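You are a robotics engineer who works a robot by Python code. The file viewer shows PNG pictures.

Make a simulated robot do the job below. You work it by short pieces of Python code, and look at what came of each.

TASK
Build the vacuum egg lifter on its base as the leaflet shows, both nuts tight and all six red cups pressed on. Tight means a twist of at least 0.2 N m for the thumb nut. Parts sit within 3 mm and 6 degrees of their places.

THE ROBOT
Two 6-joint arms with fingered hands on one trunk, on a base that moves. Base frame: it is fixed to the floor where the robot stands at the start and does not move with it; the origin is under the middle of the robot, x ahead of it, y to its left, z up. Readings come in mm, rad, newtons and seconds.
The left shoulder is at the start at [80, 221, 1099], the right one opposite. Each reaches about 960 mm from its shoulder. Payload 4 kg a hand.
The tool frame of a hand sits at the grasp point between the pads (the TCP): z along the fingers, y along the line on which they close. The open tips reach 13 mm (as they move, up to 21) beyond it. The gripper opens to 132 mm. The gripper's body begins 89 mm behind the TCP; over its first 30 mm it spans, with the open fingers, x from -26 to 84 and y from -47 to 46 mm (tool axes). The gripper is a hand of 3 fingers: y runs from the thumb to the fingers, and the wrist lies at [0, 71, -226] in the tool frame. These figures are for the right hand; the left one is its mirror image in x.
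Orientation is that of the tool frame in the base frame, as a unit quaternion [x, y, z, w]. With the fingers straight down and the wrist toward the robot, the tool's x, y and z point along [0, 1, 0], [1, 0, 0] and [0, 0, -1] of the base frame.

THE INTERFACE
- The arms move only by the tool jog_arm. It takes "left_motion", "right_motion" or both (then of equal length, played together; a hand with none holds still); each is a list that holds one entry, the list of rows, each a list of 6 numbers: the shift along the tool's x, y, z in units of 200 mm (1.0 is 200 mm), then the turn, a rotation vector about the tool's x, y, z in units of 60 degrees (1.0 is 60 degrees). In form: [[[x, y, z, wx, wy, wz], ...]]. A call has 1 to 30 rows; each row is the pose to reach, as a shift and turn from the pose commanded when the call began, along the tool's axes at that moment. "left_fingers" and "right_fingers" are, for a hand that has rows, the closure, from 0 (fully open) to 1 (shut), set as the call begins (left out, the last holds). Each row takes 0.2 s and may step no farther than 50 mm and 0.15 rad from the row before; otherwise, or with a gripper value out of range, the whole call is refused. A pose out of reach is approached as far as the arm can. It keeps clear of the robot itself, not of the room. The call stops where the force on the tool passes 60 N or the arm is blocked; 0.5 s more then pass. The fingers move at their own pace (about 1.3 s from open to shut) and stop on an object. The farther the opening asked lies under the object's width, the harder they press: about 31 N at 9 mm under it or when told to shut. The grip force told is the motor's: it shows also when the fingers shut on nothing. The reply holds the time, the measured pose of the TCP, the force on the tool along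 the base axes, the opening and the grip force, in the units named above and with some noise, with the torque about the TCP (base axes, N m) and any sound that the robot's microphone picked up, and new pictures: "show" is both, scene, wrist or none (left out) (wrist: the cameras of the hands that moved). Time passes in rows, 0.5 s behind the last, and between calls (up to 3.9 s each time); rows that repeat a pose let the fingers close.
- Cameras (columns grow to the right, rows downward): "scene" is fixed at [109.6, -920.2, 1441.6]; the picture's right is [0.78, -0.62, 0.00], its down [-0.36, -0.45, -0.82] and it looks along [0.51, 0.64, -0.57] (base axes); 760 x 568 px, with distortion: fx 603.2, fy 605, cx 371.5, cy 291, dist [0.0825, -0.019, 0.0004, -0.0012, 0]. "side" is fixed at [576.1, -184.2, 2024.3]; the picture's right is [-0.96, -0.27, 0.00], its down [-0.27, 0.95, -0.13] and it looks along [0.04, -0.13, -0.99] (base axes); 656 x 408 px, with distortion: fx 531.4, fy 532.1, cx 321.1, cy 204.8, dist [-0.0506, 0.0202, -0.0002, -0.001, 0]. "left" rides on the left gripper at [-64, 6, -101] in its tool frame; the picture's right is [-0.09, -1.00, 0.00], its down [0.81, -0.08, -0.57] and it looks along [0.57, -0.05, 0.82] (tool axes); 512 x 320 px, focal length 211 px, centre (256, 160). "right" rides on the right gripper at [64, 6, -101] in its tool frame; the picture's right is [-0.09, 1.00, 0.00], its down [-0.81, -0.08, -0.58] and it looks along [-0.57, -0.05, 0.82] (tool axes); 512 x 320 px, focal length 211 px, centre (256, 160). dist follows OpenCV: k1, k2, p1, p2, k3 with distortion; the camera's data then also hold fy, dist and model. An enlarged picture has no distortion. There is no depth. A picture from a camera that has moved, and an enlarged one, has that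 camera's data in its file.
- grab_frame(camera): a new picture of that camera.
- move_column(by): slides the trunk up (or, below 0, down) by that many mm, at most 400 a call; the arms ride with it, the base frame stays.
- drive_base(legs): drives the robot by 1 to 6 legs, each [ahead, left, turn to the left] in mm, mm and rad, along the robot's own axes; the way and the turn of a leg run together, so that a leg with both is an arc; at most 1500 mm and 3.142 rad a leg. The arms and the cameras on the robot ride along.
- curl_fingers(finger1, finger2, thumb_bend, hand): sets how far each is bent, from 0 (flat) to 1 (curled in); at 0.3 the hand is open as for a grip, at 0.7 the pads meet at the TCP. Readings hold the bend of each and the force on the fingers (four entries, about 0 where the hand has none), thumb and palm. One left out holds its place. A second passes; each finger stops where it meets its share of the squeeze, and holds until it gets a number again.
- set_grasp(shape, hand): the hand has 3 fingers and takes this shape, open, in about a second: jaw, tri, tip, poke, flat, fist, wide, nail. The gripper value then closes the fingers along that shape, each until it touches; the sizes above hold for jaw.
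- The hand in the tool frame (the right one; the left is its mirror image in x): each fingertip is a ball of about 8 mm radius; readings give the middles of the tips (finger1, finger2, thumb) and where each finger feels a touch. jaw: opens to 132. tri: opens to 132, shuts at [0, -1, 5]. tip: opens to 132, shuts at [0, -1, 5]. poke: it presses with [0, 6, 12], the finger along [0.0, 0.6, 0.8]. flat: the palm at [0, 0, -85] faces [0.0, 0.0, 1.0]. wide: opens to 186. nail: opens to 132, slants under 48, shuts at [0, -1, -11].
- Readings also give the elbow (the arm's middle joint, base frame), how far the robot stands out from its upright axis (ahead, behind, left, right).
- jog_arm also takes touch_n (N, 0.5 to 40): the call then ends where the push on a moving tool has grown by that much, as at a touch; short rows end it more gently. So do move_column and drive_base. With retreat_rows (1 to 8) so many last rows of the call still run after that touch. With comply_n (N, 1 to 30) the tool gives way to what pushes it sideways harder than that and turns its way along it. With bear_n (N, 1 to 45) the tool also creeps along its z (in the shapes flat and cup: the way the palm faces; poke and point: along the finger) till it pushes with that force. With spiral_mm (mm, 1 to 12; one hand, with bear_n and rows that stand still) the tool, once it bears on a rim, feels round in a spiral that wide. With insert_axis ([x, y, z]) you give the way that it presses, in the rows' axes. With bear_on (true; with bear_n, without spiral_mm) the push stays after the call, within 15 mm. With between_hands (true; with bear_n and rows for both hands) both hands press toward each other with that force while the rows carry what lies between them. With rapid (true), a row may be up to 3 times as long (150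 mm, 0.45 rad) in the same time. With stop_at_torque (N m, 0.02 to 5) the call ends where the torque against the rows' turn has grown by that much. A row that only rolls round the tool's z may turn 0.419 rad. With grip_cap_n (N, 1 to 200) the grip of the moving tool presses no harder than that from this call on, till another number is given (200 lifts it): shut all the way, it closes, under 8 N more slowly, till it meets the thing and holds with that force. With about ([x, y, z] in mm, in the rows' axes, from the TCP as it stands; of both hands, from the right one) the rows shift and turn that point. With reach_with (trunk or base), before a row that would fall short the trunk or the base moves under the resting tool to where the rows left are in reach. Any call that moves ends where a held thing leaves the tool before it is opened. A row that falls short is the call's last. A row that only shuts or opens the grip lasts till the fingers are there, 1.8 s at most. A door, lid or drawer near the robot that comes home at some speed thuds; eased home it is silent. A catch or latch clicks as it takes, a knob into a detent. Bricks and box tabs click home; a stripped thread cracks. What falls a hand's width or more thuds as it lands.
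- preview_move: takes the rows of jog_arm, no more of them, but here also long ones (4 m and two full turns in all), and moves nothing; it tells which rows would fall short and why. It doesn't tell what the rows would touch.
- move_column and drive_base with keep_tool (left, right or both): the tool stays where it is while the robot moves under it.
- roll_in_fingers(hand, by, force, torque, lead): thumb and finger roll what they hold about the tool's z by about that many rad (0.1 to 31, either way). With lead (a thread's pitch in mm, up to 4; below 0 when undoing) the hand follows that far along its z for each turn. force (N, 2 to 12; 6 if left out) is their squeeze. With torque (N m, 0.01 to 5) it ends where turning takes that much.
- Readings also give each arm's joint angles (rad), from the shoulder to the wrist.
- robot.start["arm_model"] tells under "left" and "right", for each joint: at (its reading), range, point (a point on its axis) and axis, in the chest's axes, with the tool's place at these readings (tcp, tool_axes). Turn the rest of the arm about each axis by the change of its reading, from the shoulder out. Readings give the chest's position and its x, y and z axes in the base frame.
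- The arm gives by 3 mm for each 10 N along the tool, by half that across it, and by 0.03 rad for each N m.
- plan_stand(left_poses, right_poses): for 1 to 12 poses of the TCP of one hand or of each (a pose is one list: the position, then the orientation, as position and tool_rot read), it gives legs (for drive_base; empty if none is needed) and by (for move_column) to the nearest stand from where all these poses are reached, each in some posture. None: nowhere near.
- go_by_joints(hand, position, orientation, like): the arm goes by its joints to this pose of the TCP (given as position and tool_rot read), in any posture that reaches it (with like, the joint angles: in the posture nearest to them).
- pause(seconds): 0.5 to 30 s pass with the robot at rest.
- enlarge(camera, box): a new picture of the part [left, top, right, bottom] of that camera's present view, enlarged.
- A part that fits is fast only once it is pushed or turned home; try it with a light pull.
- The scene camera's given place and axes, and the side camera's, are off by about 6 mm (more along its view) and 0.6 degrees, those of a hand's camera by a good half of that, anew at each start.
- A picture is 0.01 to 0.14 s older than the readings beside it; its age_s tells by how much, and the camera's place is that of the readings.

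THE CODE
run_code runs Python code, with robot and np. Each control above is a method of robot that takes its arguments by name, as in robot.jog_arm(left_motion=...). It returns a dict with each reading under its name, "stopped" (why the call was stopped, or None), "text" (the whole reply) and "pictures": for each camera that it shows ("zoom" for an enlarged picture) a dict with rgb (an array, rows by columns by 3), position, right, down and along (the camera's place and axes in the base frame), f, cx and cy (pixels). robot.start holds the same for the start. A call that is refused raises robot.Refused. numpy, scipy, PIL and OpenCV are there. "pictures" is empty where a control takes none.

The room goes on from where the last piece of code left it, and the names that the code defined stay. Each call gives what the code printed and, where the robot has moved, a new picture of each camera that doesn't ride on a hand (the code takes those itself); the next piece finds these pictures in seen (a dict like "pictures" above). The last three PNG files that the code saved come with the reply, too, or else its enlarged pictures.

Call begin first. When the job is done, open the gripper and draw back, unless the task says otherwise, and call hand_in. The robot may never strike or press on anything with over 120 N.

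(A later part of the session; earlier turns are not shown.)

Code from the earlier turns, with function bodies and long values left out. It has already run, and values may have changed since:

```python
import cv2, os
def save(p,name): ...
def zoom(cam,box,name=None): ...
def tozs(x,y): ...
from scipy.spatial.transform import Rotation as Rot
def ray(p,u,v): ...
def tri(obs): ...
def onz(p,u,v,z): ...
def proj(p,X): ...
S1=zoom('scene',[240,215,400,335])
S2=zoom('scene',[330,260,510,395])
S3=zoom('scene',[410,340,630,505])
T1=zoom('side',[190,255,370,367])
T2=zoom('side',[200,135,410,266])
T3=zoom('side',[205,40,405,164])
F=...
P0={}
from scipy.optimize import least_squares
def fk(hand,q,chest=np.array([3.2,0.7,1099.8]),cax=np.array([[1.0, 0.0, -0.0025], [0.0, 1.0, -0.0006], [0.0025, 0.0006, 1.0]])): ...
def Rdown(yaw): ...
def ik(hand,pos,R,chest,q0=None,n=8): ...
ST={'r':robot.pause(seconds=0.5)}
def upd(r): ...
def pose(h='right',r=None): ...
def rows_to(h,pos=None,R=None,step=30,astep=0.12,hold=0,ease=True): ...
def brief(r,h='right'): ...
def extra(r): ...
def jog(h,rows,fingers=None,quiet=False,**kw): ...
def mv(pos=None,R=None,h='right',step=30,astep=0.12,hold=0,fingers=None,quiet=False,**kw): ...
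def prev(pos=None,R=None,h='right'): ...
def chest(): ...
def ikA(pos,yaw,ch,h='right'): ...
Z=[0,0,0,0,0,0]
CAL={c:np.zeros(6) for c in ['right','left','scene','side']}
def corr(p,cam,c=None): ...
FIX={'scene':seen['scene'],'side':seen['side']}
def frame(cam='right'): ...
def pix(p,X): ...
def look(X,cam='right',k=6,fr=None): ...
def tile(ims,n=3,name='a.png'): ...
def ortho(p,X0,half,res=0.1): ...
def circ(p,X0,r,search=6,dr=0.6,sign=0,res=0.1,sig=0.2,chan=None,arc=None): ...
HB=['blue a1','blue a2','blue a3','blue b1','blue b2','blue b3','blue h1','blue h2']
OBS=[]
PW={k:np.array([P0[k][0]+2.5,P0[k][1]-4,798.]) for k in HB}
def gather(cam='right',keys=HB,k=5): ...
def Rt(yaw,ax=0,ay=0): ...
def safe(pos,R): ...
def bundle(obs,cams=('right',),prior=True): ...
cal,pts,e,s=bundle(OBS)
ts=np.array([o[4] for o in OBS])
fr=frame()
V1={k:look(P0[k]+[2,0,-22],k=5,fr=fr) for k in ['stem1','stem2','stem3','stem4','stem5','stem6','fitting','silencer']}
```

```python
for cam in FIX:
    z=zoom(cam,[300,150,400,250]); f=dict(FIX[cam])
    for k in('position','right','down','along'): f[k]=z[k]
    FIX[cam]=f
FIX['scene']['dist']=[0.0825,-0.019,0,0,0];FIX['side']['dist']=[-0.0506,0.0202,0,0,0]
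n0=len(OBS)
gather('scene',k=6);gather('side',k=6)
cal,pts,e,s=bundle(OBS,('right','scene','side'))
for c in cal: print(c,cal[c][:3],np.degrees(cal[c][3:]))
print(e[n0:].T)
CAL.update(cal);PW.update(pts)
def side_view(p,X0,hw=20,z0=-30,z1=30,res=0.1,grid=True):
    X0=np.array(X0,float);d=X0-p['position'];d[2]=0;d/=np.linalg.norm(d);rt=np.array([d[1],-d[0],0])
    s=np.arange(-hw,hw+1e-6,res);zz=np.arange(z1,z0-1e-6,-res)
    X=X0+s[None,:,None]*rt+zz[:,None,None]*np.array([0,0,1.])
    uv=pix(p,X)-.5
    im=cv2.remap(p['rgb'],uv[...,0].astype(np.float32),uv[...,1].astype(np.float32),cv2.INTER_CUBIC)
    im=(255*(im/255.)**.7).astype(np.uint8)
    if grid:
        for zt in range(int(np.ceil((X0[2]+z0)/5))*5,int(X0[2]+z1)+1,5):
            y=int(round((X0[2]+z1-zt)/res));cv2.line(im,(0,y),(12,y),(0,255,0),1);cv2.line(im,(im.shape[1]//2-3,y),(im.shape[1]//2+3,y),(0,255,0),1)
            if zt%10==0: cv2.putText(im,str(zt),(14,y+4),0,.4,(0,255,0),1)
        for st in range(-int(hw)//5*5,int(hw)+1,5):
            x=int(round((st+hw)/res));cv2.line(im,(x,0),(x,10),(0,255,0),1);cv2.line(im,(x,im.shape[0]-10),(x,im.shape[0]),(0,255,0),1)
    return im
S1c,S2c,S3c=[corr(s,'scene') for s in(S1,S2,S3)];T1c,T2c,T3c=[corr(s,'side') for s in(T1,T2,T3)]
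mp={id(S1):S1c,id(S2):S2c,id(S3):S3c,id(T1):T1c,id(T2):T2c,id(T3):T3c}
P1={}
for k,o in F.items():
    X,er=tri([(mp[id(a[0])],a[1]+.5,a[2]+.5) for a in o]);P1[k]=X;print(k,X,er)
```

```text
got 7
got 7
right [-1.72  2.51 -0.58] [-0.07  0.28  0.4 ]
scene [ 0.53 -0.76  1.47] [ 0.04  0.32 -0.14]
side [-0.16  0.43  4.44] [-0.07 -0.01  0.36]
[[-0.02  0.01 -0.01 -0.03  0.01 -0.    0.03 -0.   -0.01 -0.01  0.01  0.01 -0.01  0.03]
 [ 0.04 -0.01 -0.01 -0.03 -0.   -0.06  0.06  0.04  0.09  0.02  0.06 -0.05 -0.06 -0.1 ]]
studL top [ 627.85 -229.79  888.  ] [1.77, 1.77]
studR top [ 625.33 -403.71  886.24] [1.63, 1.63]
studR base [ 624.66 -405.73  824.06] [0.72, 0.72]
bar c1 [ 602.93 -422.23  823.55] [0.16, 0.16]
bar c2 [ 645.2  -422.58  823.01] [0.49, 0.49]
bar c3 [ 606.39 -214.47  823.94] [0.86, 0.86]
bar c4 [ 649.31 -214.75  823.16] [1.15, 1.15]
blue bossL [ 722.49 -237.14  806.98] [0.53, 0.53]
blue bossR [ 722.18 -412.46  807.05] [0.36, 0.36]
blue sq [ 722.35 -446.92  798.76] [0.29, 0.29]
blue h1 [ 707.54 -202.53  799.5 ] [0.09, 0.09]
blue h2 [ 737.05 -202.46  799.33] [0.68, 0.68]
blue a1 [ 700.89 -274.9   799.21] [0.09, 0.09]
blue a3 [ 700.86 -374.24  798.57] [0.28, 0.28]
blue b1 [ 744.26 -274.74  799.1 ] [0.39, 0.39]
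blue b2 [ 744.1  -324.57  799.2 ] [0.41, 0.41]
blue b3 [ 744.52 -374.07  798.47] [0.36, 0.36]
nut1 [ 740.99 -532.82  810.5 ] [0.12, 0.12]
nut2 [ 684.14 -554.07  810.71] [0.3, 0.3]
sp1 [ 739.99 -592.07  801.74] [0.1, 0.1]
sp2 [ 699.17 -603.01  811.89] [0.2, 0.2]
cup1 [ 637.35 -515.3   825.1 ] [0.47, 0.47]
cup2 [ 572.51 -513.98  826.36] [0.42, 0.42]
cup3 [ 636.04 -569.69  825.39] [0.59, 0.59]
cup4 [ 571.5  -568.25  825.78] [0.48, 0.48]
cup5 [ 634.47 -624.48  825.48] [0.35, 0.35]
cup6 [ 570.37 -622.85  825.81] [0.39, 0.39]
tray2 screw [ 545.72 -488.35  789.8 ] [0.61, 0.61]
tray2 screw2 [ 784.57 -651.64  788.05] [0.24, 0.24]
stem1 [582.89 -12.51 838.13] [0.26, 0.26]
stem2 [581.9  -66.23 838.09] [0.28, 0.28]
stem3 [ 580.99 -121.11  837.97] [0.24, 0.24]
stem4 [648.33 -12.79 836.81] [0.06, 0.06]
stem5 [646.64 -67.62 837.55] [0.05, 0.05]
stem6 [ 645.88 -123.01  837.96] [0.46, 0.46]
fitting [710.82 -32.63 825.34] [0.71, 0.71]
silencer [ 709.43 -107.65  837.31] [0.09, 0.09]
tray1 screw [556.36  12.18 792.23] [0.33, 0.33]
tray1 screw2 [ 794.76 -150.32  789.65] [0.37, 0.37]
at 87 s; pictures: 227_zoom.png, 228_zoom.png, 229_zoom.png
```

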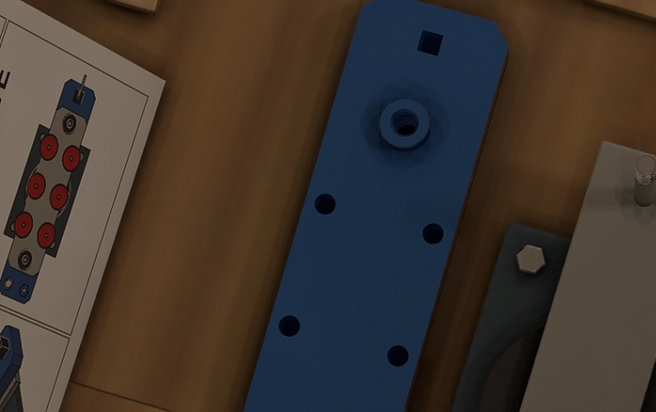

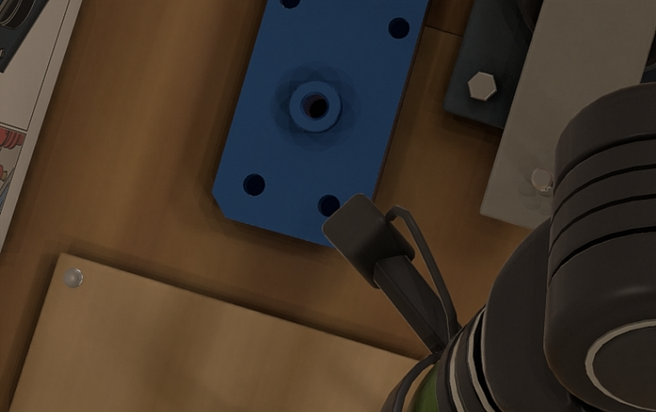

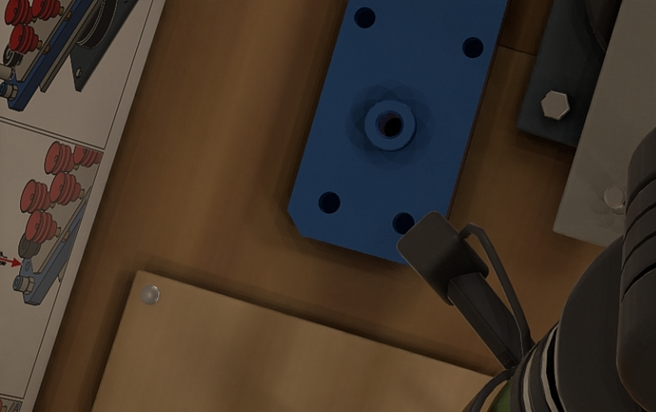

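```python
ims=[]
for k,zc in [('stem2',820),('fitting',820),('silencer',820),('cup6',815),('nut1',805),('sp2',805),('sp1',805),('studR base',855)]:
    X=P1[k].copy();X[2]=zc
    ims.append(side_view(look(X,'scene'),X,20,-38,38))
tile(ims,4,'a.png')
p,R=pose()
X=p+R@[0,74,-5]
z=look(X,'scene');save(side_view(z,X,35,-25,45),'b.png')
```

```text
at 87 s; pictures: a.png, b.png
```

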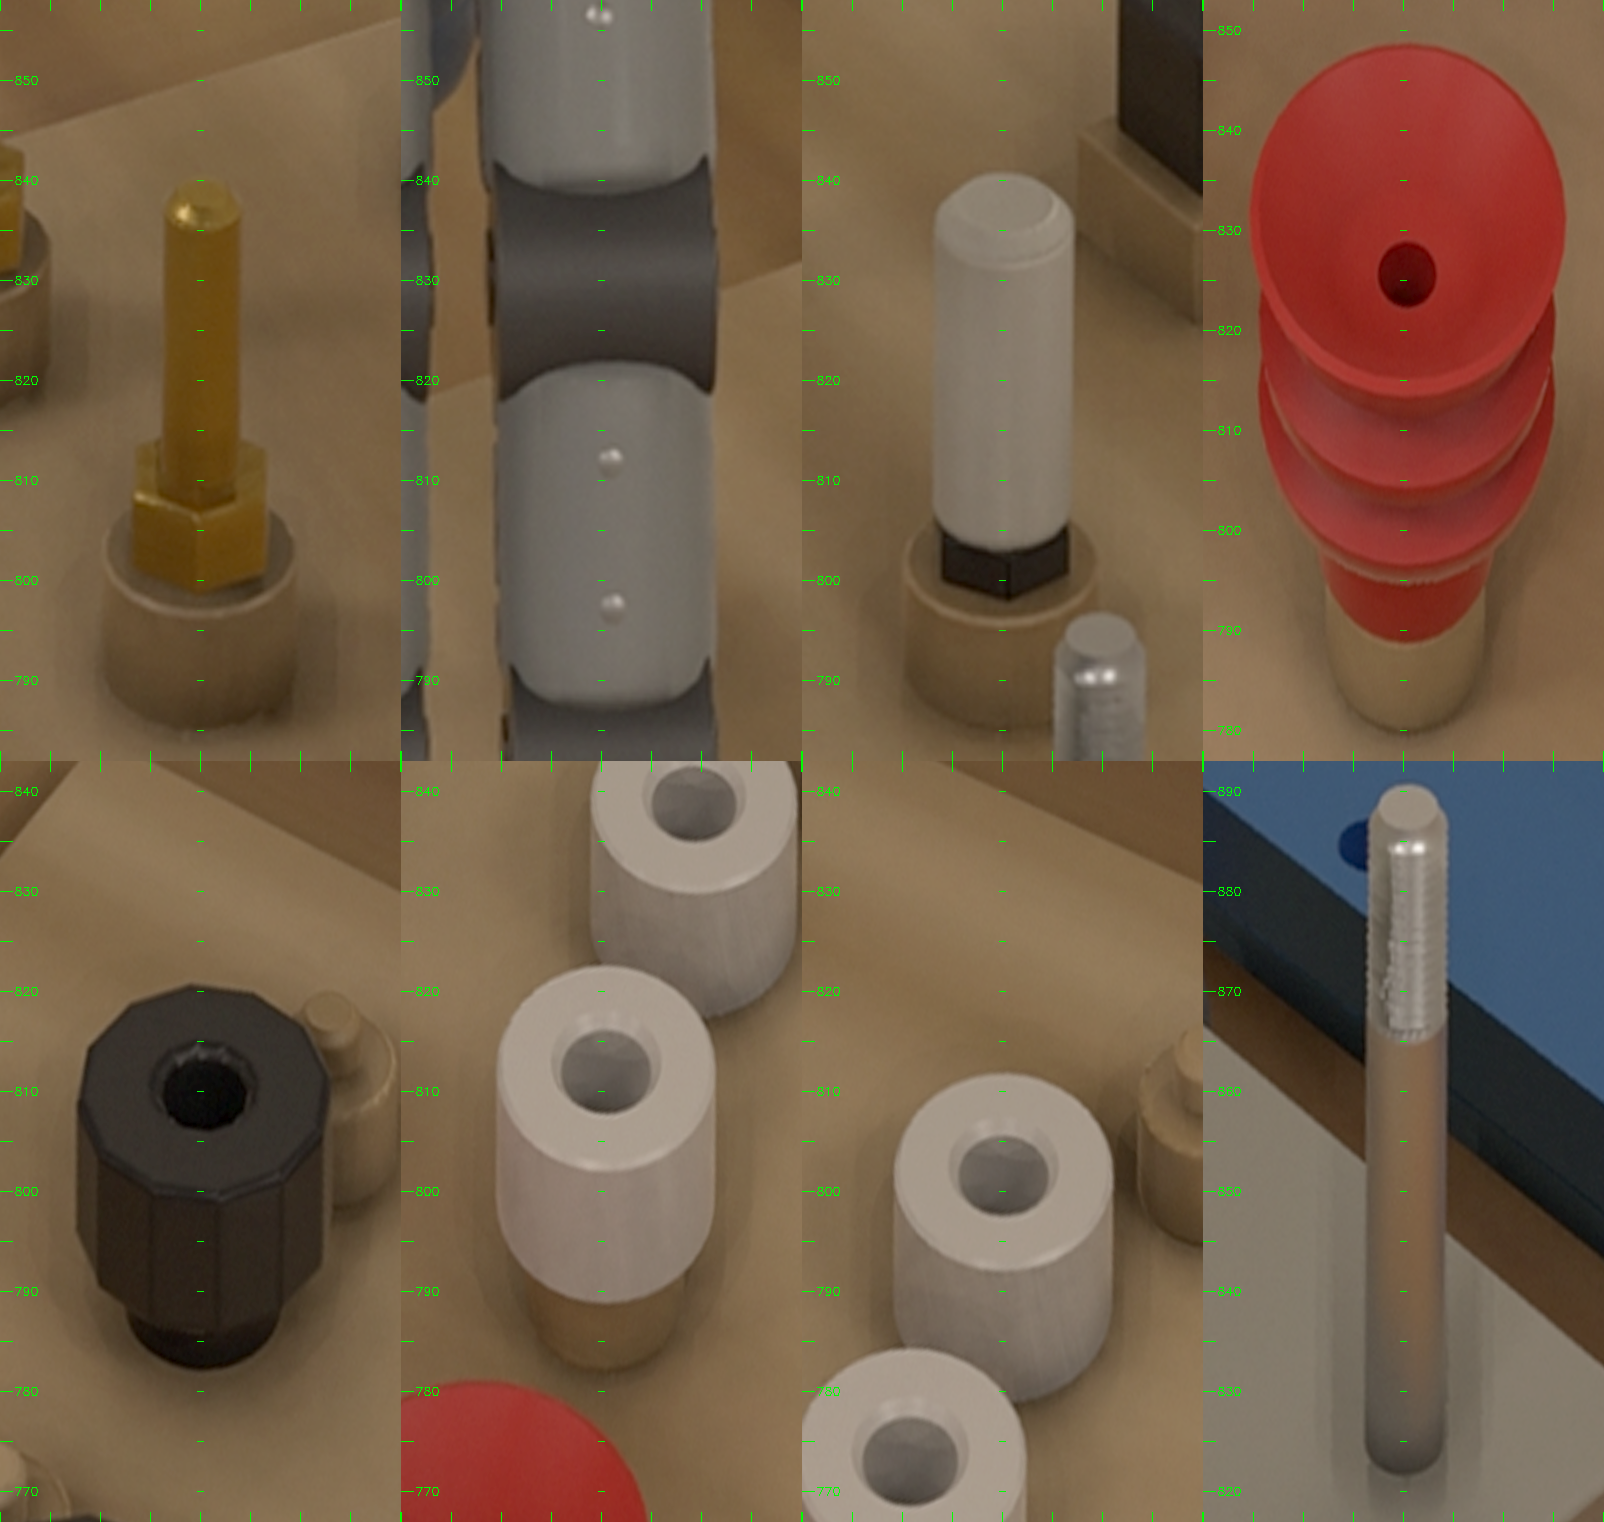

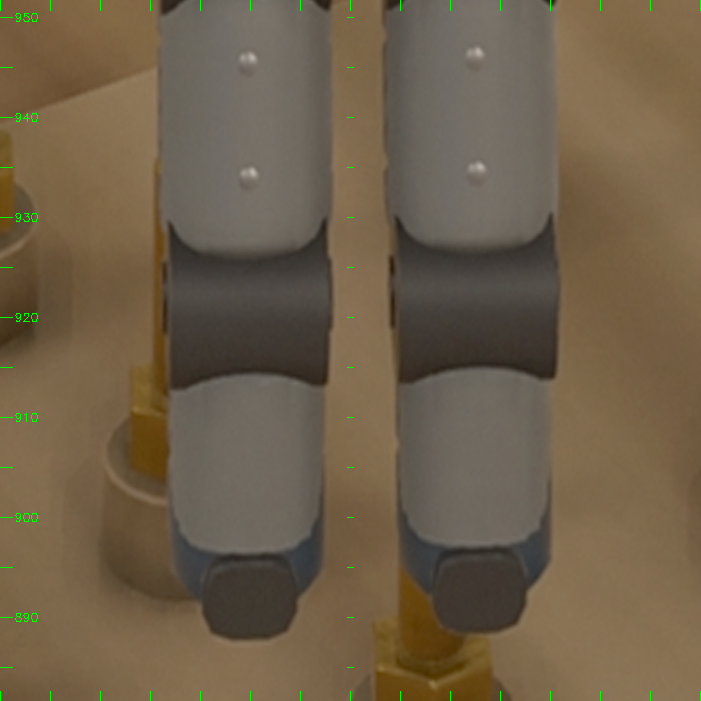

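```python
mv([610,-150,970],Rt(240))
mv([620,-400,970],Rt(210))
if safe([640,-600,930],Rt(158)): mv([640,-600,930],Rt(158),hold=2)
def tool_view(p,xt=0,hw=90,z0=-100,z1=25,res=0.25,h='right'):
    P,R=pose(h);s=np.arange(-hw,hw+1e-6,res);zz=np.arange(z0,z1+1e-6,res)
    X=P+xt*R[:,0]-s[None,:,None]*R[:,1]+zz[:,None,None]*R[:,2]
    uv=pix(p,X)-.5
    im=cv2.remap(p['rgb'],uv[...,0].astype(np.float32),uv[...,1].astype(np.float32),cv2.INTER_CUBIC)
    im=(255*(im/255.)**.6).astype(np.uint8)
    for a in range(-hw//10*10,hw+1,10):
        for b in range(z0//10*10,z1+1,10):
            cv2.circle(im,(int((a+hw)/res),int((b-z0)/res)),3 if (a==0 or b==0) else 1,(0,255,0),-1)
    return im
ims=[]
for c in [0.5,0.7,0.85,0.92]:
    jog('right',[Z]*4,fingers=c,quiet=True);P,R=pose()
    ims.append(tool_view(look(P+R@[0,0,-40],'scene',3),6))
tile(ims,2)
```

```text
r t88 p [ 610.9 -149.   970.3] yaw 240.3 z [    4     1 -1000] F [0.6, -0.4, 0.1] w 131.2 g 0.1  right joints allow a turn about the tool's z of: [0.698, -0.524]
r t90 p [ 620.6 -399.5  969. ] yaw 209.7 z [   -8     9 -1000] F [-0.6, 0.7, -0.3] w 131.2 g 0.1  right joints allow a turn about the tool's z of: [0.698, -0.524]
r t92 p [ 638.  -600.6  930. ] yaw 158.2 z [    8    -4 -1000] F [0.22, -0.53, -0.15] w 131.2 g 0.1  right joints allow a turn about the tool's z of: [0.175, -1.571]
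at 99 s; pictures: scene, side, a.png
```

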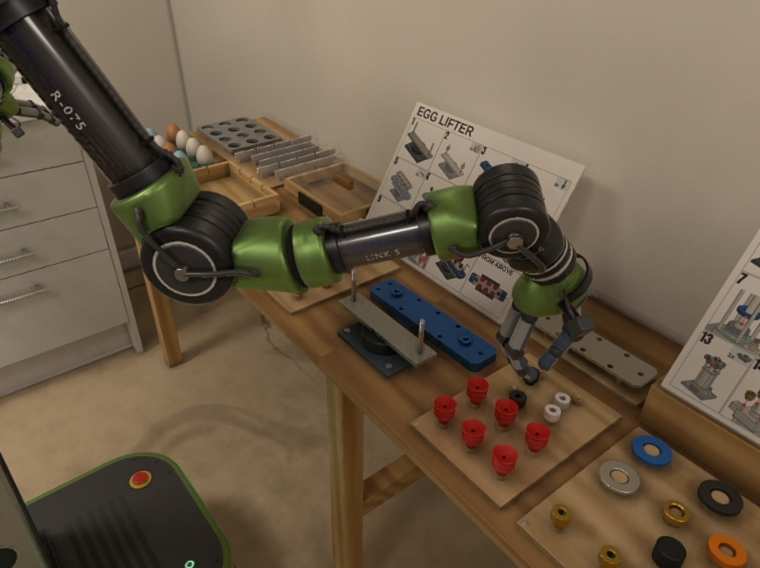

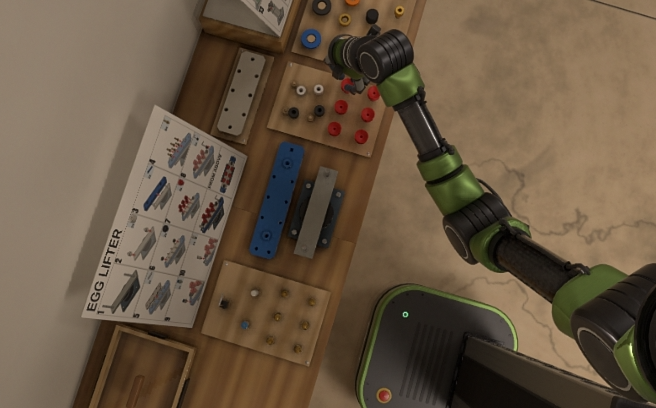

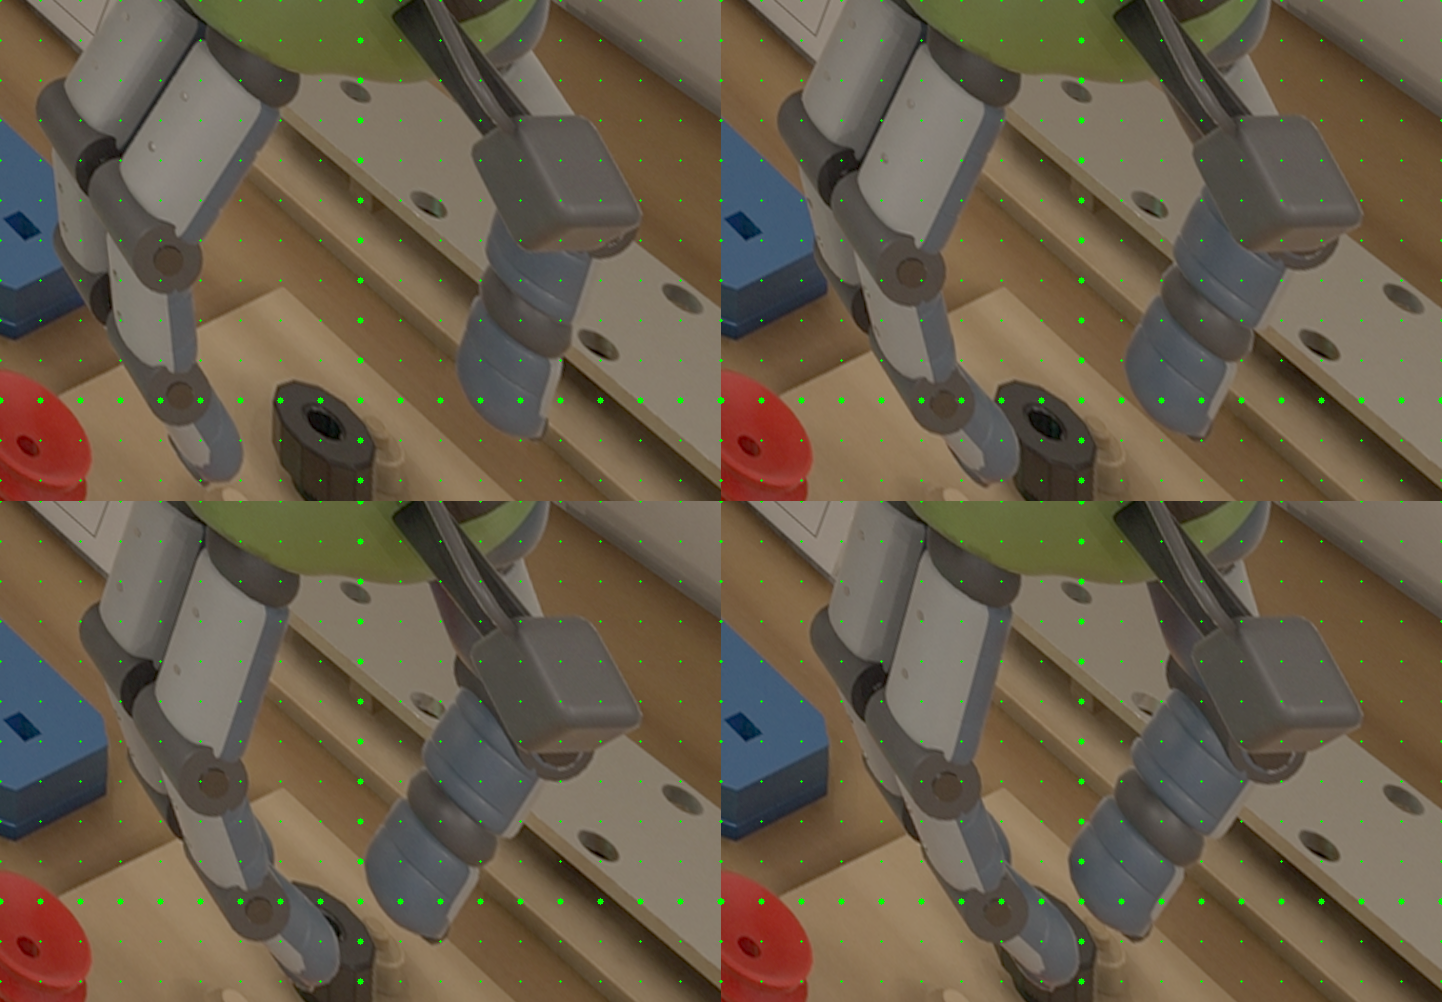

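```python
P,R=pose();C=R.T@(corr(FIX['scene'],'scene')['position']-P)
def fixp(y,z,xt):
    a=np.array([6,y,z]);return a+(C-a)*(xt-6)/(C[0]-6)
for d,pp in [((45,-1),(48,-36)),((34.5,1),(42.5,-32)),((25.5,2),(36.5,-29.5)),((21,2.5),(34,-29))]: print(fixp(*d,19.5),fixp(*pp,20))
print(fixp(-49,-38,10),fixp(-45,-37,10),fixp(-55,-41,10),fixp(-62,-43,10))
jog('right',[Z]*5,fingers=0.0,quiet=True)
TOP={'sp1':(801.5,10.8),'sp2':(812,10.8),'nut1':(810.5,4.2),'nut2':(810.5,4.2)}
for i in range(1,7): TOP['cup%d'%i]=(825.5,2.9)
MO={k:[] for k in TOP}
def meas_top(keys,k=5,show=True):
    fr=frame();vis=[]
    for key in keys:
        X=np.r_[P1[key][:2],TOP[key][0]];z=look(X,k=k,fr=fr)
        if z is None: continue
        c=circ(z,X,TOP[key][1],4,dr=.4);print(key,c['X'],round(c['r'],2),c['inl']);vis.append(c['vis'])
        if c['inl']>.6: MO[key].append((z,*c['uv']))
    if show: tile(vis,5)
mv([680,-610,900],Rt(180),hold=2)
meas_top(list(TOP))
```

```text
[ 19.5   54.   -15.29] [ 20.    57.24 -49.81]
[ 19.5   43.79 -13.34] [ 20.    51.9  -45.92]
[ 19.5   35.04 -12.37] [ 20.    46.08 -43.49]
[ 19.5   30.67 -11.88] [ 20.    43.65 -43.01]
[ 10.   -45.56 -41.93] [ 10.   -41.59 -40.94] [ 10.   -51.51 -44.9 ] [ 10.   -58.45 -46.89]
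r t103 p [ 680.3 -612.6  899.6] yaw 179.7 z [   -8     0 -1000] F [0.44, -0.08, -0.54] w 130.3 g 0.1  right joints allow a turn about the tool's z of: [0.524, -1.396]
sp1 [ 741.47 -593.57  801.5 ] 10.93 0.9333333333333333
sp2 [ 700.89 -604.89  812.  ] 10.91 0.9333333333333333
nut1 [ 742.17 -535.3   810.5 ] 4.24 0.9666666666666667
nut2 [ 685.38 -555.96  810.5 ] 4.27 0.9111111111111111
cup1 [ 638.14 -516.39  825.5 ] 2.91 1.0
cup2 [ 573.04 -514.61  825.5 ] 2.9 1.0
cup3 [ 637.03 -571.48  825.5 ] 2.89 1.0
cup4 [ 572.07 -569.85  825.5 ] 2.89 1.0
cup5 [ 635.95 -626.35  825.5 ] 2.92 1.0
cup6 [ 571.1  -624.83  825.5 ] 2.91 1.0
at 103 s; pictures: scene, side, a.png
```

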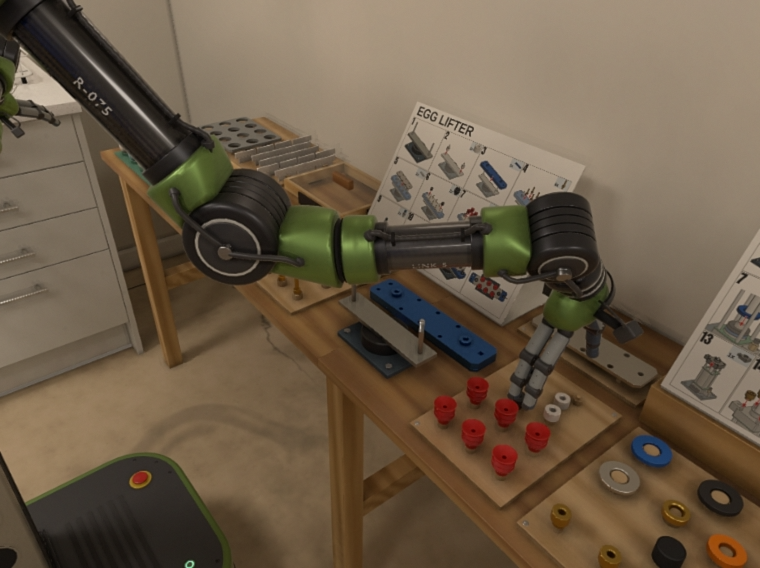

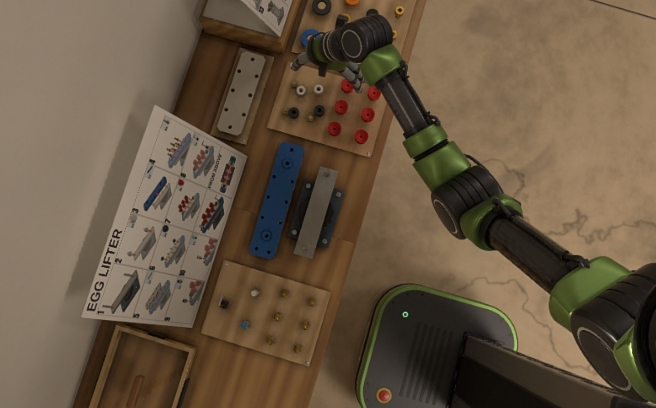

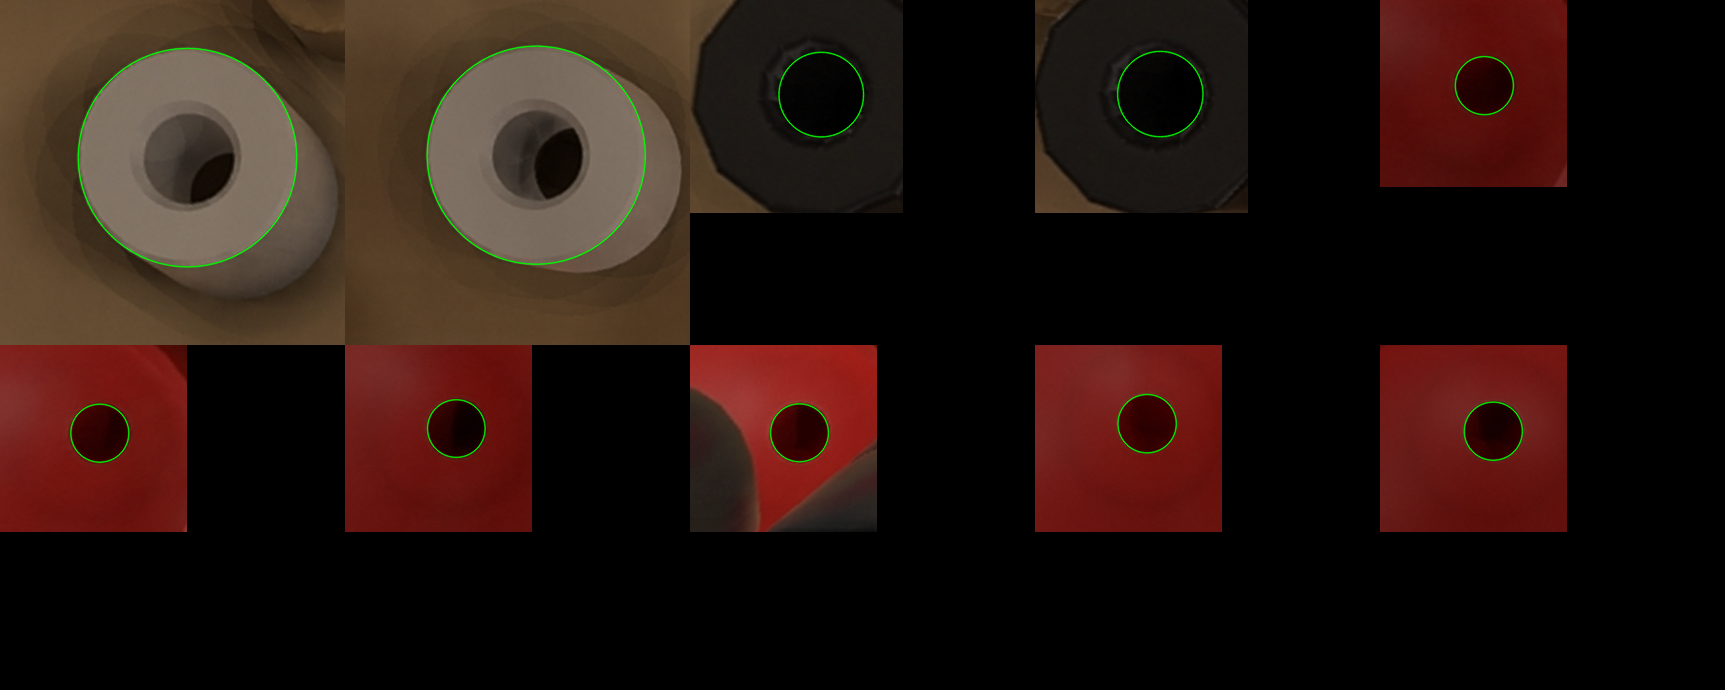

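```python
CS=np.array([.5,.7,.85,.92])
FM=np.array([[40,54,-15,57,-50,-58.5,-47],[27,43.8,-13.3,51.9,-46,-51.5,-45],[17,35,-12.4,46,-43.5,-45.6,-42],[12,30.7,-11.9,43.6,-43,-41.6,-41]])
def hand_pts(c):
    v=np.array([np.interp(c,CS,FM[:,i]) for i in range(7)]);out=[]
    def seg(a,b,r0,r1):
        for t in np.linspace(0,1,9): out.append(np.r_[np.array(a)*(1-t)+np.array(b)*t,r0*(1-t)+r1*t])
    for x in(-11.7,11.7):
        seg([x,v[0],5],[x,v[1],v[2]],8,8.3);seg([x,v[1],v[2]],[x,v[3],v[4]],8.3,9.5)
    seg([0,-v[0]-1.3,4],[0,v[5],v[6]],8.5,11)
    return np.array(out)
def clearance(P,R,c,obs):
    H=hand_pts(c);W=np.asarray(P)+H[:,:3]@R.T;best=(1e9,None)
    for nm,(x,y,r,zt) in obs.items():
        dr=np.hypot(W[:,0]-x,W[:,1]-y)-r;dz=W[:,2]-zt
        d=np.where((dr>0)&(dz>0),np.hypot(dr,dz),np.maximum(dr,dz))-H[:,3]
        if d.min()<best[0]: best=(round(d.min(),1),nm)
    return best
W={k:np.r_[onz(*MO[k][0],TOP[k][0])] for k in MO}
OB2={k:(W[k][0],W[k][1],15.6,831.5) for k in W if k.startswith('cup')}
OB2.update({k:(W[k][0],W[k][1],12.7,811) for k in('nut1','nut2')});OB2['sp1']=(*W['sp1'][:2],11,802);OB2['sp2']=(*W['sp2'][:2],11,812.5)
for nm,uv in [('peg1',(264,235)),('peg2',(345,258)),('peg3',(292,146))]:
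    X=onz(T3c,*uv,803)+[1.3,-1.5,0];OB2[nm]=(X[0],X[1],7.8,800);OB2[nm+'t']=(X[0],X[1],3,805);print(nm,X)
def scan(key,z,c,obs,yaws=range(150,281,10)):
    o={k:v for k,v in obs.items() if k!=key}
    for yaw in yaws:
        P=np.r_[W[key][:2],z];q=ikA(P,yaw,chest());print(yaw,clearance(P,Rdown(yaw),c,o),None if q is None else q[[3,5,6]])
scan('sp2',811,.77,OB2);scan('sp1',803,.77,OB2)
r=jog('right',[Z]*7,fingers=.77,quiet=True);P,R=pose()
z=look(P,k=2.5);im=z['rgb'].copy()
for t in r['right_fingertips']:
    X=P+R@t;uv=proj(z,X);rr=8*z['f']/((X-z['position'])@z['along']);cv2.circle(im,tuple(int(a) for a in uv),int(rr),(0,255,0),1)
save(cv2.resize(im,None,fx=2,fy=2),'a.png');print(r['right_fingertips'])
```

```text
peg1 [ 763.58 -535.03  803.  ]
peg2 [ 702.29 -534.15  803.  ]
peg3 [ 762.39 -605.07  803.  ]
150 (np.float64(3.8), 'nut2') [ 0.89 -0.74  2.92]
160 (np.float64(4.7), 'cup3') [ 0.87 -0.77  2.64]
170 (np.float64(3.3), 'cup5') [ 0.83 -0.83  2.39]
180 (np.float64(0.5), 'cup5') [ 0.77 -0.91  2.16]
190 (np.float64(0.7), 'sp1') [ 0.69 -0.98  1.95]
200 (np.float64(0.6), 'sp1') [ 0.58 -1.06  1.74]
210 (np.float64(0.6), 'cup5') [ 0.37 -1.1   1.53]
220 (np.float64(1.1), 'cup5') None
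230 (np.float64(4.9), 'cup5') None
240 (np.float64(10.8), 'cup5') None
250 (np.float64(12.8), 'nut2') None
260 (np.float64(8.5), 'nut2') None
270 (np.float64(5.1), 'nut2') None
280 (np.float64(3.1), 'nut2') None
150 (np.float64(-11.0), 'peg3t') [ 0.62 -0.6   2.99]
160 (np.float64(-9.5), 'peg3') [ 0.6  -0.63  2.67]
170 (np.float64(-11.1), 'sp2') [ 0.54 -0.68  2.37]
180 (np.float64(-11.5), 'sp2') [ 0.42 -0.73  2.08]
190 (np.float64(-9.2), 'sp2') None
200 (np.float64(-8.5), 'sp2') None
210 (np.float64(-11.5), 'sp2') None
220 (np.float64(-11.5), 'sp2') None
230 (np.float64(-7.1), 'sp2') None
240 (np.float64(-1.3), 'sp2') None
250 (np.float64(3.5), 'sp2') None
260 (np.float64(2.4), 'peg3') None
270 (np.float64(-1.6), 'peg3') None
280 (np.float64(-5.7), 'peg3') None
[[11.9, 24.4, 5.1], [-12.4, 24.3, 4.7], [0.0, -24.4, 3.7]]
at 106 s; pictures: scene, side, a.png
```

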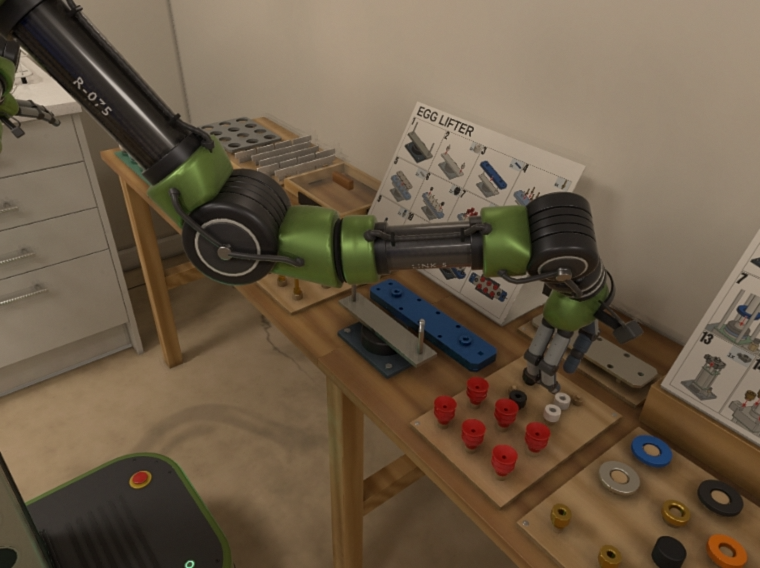

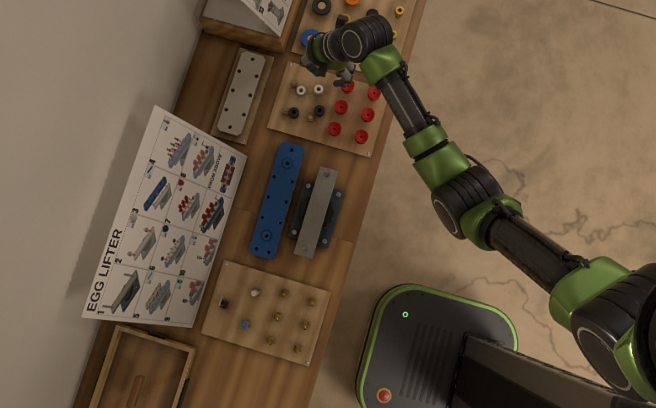

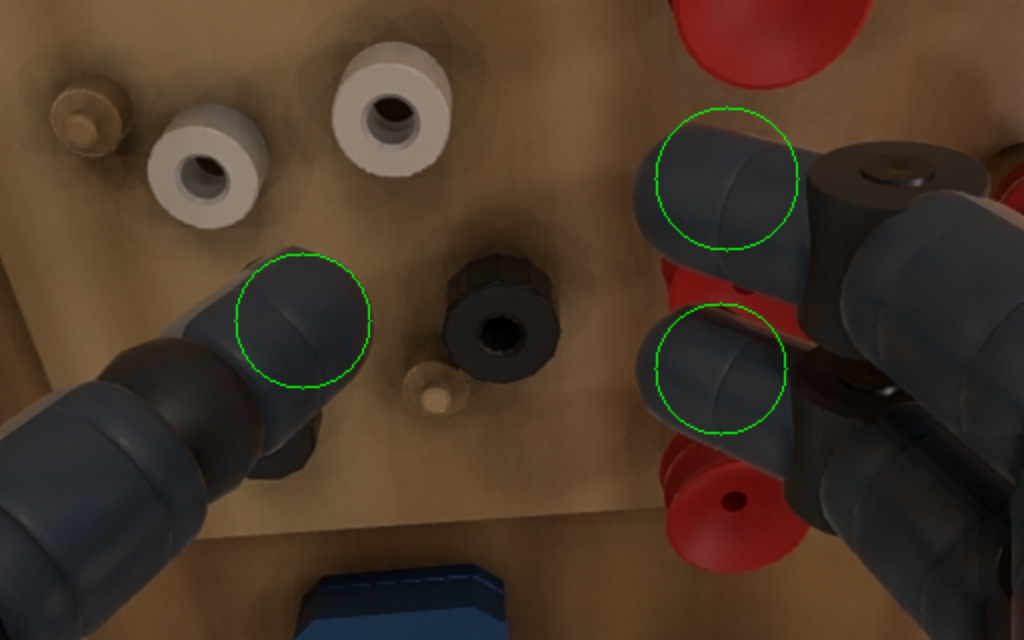

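```python
r=upd(robot.drive_base(legs=[[0,-140,0]],keep_tool='right'));brief(r);print(r['robot x, y, heading'],r['chest position'])
scan('sp2',811,.77,OB2,[240,250]);scan('sp1',803,.77,OB2,[250,255])
print(ikA([628,-230,910],230,chest()),ikA([625,-405,910],230,chest()))
```

```text
r t109 p [ 680.3 -609.3  899. ] yaw 179.7 z [   -8     0 -1000] F [-0.9, 0.5, -0.4] w 30.1 g 0.0  
[126.4, -136.6, -0.001] [126.6, -138.9, 1426.6]
240 (np.float64(10.8), 'cup5') [ 0.91 -1.51  1.44]
250 (np.float64(12.8), 'nut2') [ 0.83 -1.59  1.28]
250 (np.float64(3.5), 'sp2') [ 0.46 -1.42  1.21]
255 (np.float64(4.4), 'peg3') [ 0.3 -1.4  1.1]
[-0.2   0.04  0.    1.88  0.42 -1.36  2.5 ] [ 0.26  0.04  0.    1.88  0.62 -1.58  2.13]
at 109 s; pictures: scene, side
```

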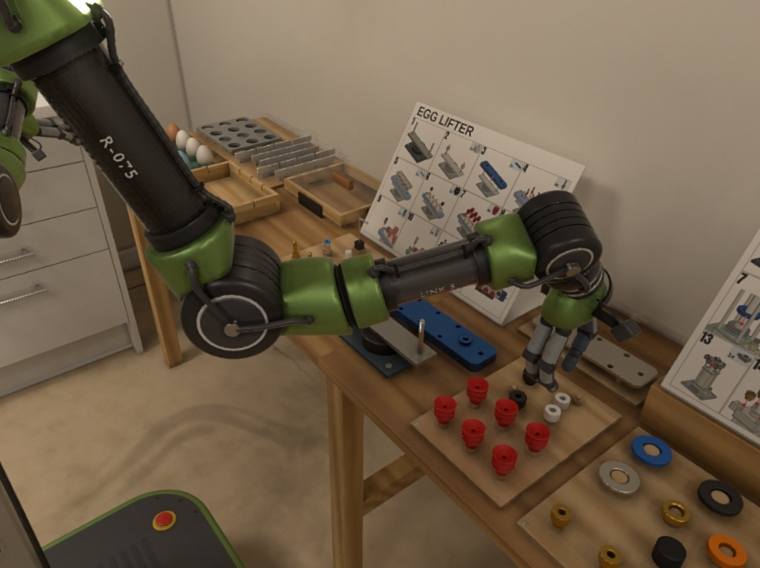

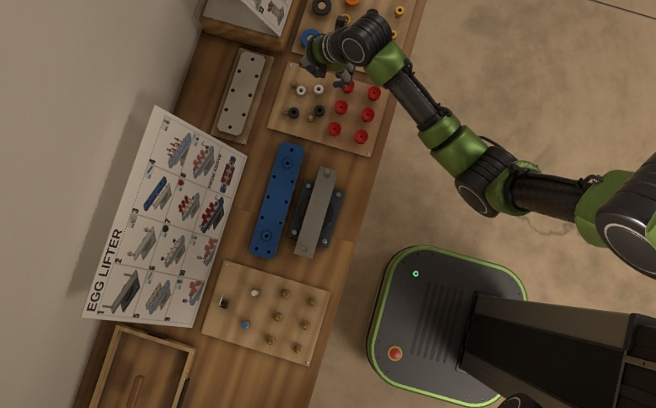

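```python
def pm(pos,R,h='right',tol=.3,n=4,step=30,**kw):
    pos=np.array(pos,float)
    for i in range(n):
        r=mv(pos,R,h,step=step,hold=1,quiet=True,**kw)
        if r['stopped']: break
        p,Rr=pose(h)
        if np.linalg.norm(p-pos)<tol and Rot.from_matrix(Rr.T@R).magnitude()<.005: break
    brief(r,h);return r
R=Rdown(248)
pm([*W['sp2'][:2],900],R,n=1)
pm([*W['sp2'][:2],840],R)
meas_top(['sp2','sp1','nut1','nut2'],show=False)
z=look(W['sp2'],k=2.5);tile([z,look(W['sp2'],'scene')],2)
```

```text
r t112 p [ 702.6 -604.4  899.6] yaw 248.1 z [    0     0 -1000] F [0.1, 0.1, 0.0] w 30.1 g 0.0  right joints allow a turn about the tool's z of: [1.396, -0.349]
r t114 p [ 701.7 -604.7  839.5] yaw 248.0 z [    7     5 -1000] F [-1.0, -0.1, 0.3] w 30.1 g 0.1  right joints allow a turn about the tool's z of: [1.396, -4.538]
sp2 [ 701.21 -604.28  812.  ] 10.97 0.7
sp1 [ 741.84 -593.09  801.5 ] 10.97 0.9333333333333333
nut1 [ 742.9  -534.87  810.5 ] 4.23 0.9777777777777777
nut2 [ 686.39 -552.28  810.5 ] 4.51 0.3333333333333333
at 114 s; pictures: scene, side, a.png
```

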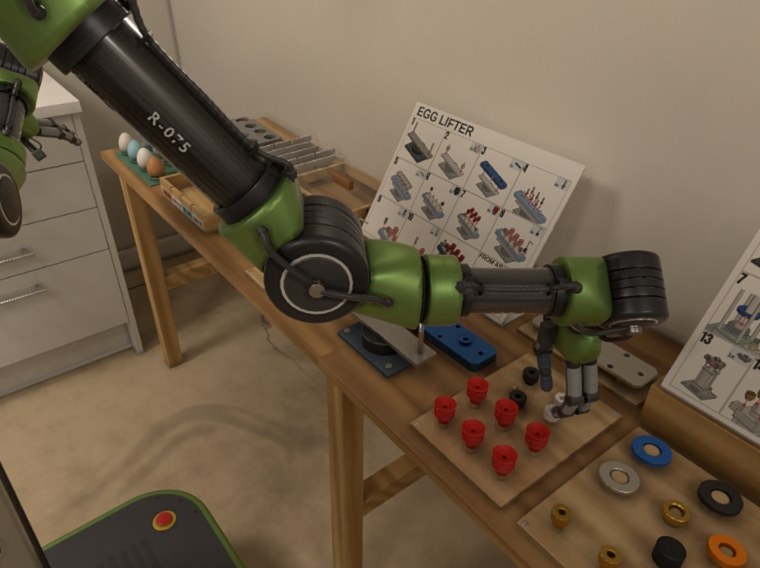

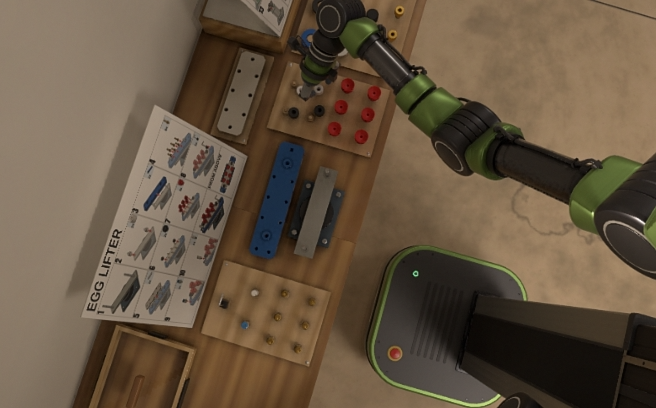

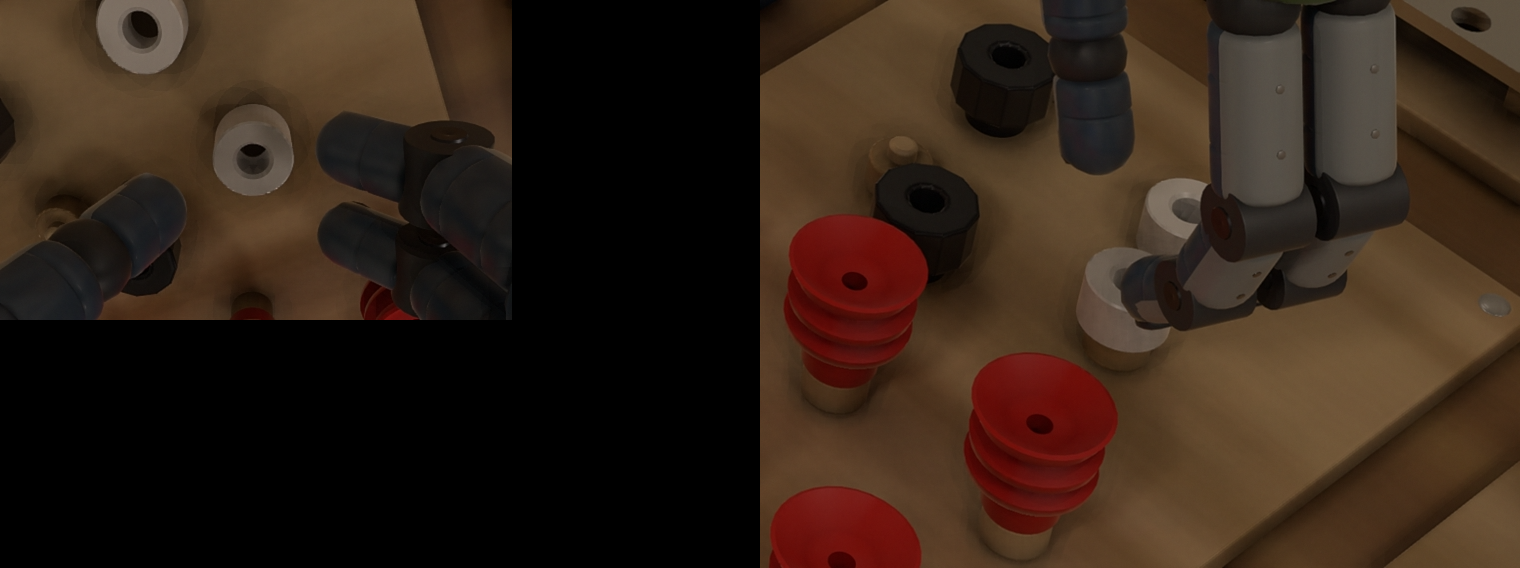

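```python
X=np.array([701.2,-604.3,812.5])-R@[0,1,0]
pm(X,R,step=10,touch_n=4,n=2)
def grip(f=10,n=8):
    r=jog('right',[Z]*n,fingers=1.0,grip_cap_n=f)
    print(r['right_fingertips'],r['right_finger forces'],[ (k,r[k]) for k in r if 'touch' in k and k.startswith('right')]);return r
r=grip(10)
a=look(W['sp2'],k=3);b=look(W['sp2'],'scene')
tile([a,b],2)
```

```text
r t116 p [ 702.5 -603.2  813.8] yaw 248.0 z [    0    -2 -1000] F [0.4, 0.8, -0.4] w 30.1 g 0.0  right joints allow a turn about the tool's z of: [1.396, -0.698]
r t119 p [ 702.6 -603.3  813.8] yaw 248.0 z [    0    -2 -1000] F [0.04, -0.04, 0.21] w 11.8 g 9.7  right joints allow a turn about the tool's z of: [1.396, -0.698]
[[12.2, 14.4, 6.4], [-12.7, 14.1, 4.8], [0.3, -14.2, 2.3]] [5.0, 4.9, 0.0, 0.0, 9.8, 0.0] [('right_touch', [[7.6, 10.4, 5.3], [-6.9, 10.1, 5.1], [0.2, -7.0, 4.4]])]
at 119 s; pictures: scene, side, a.png
```

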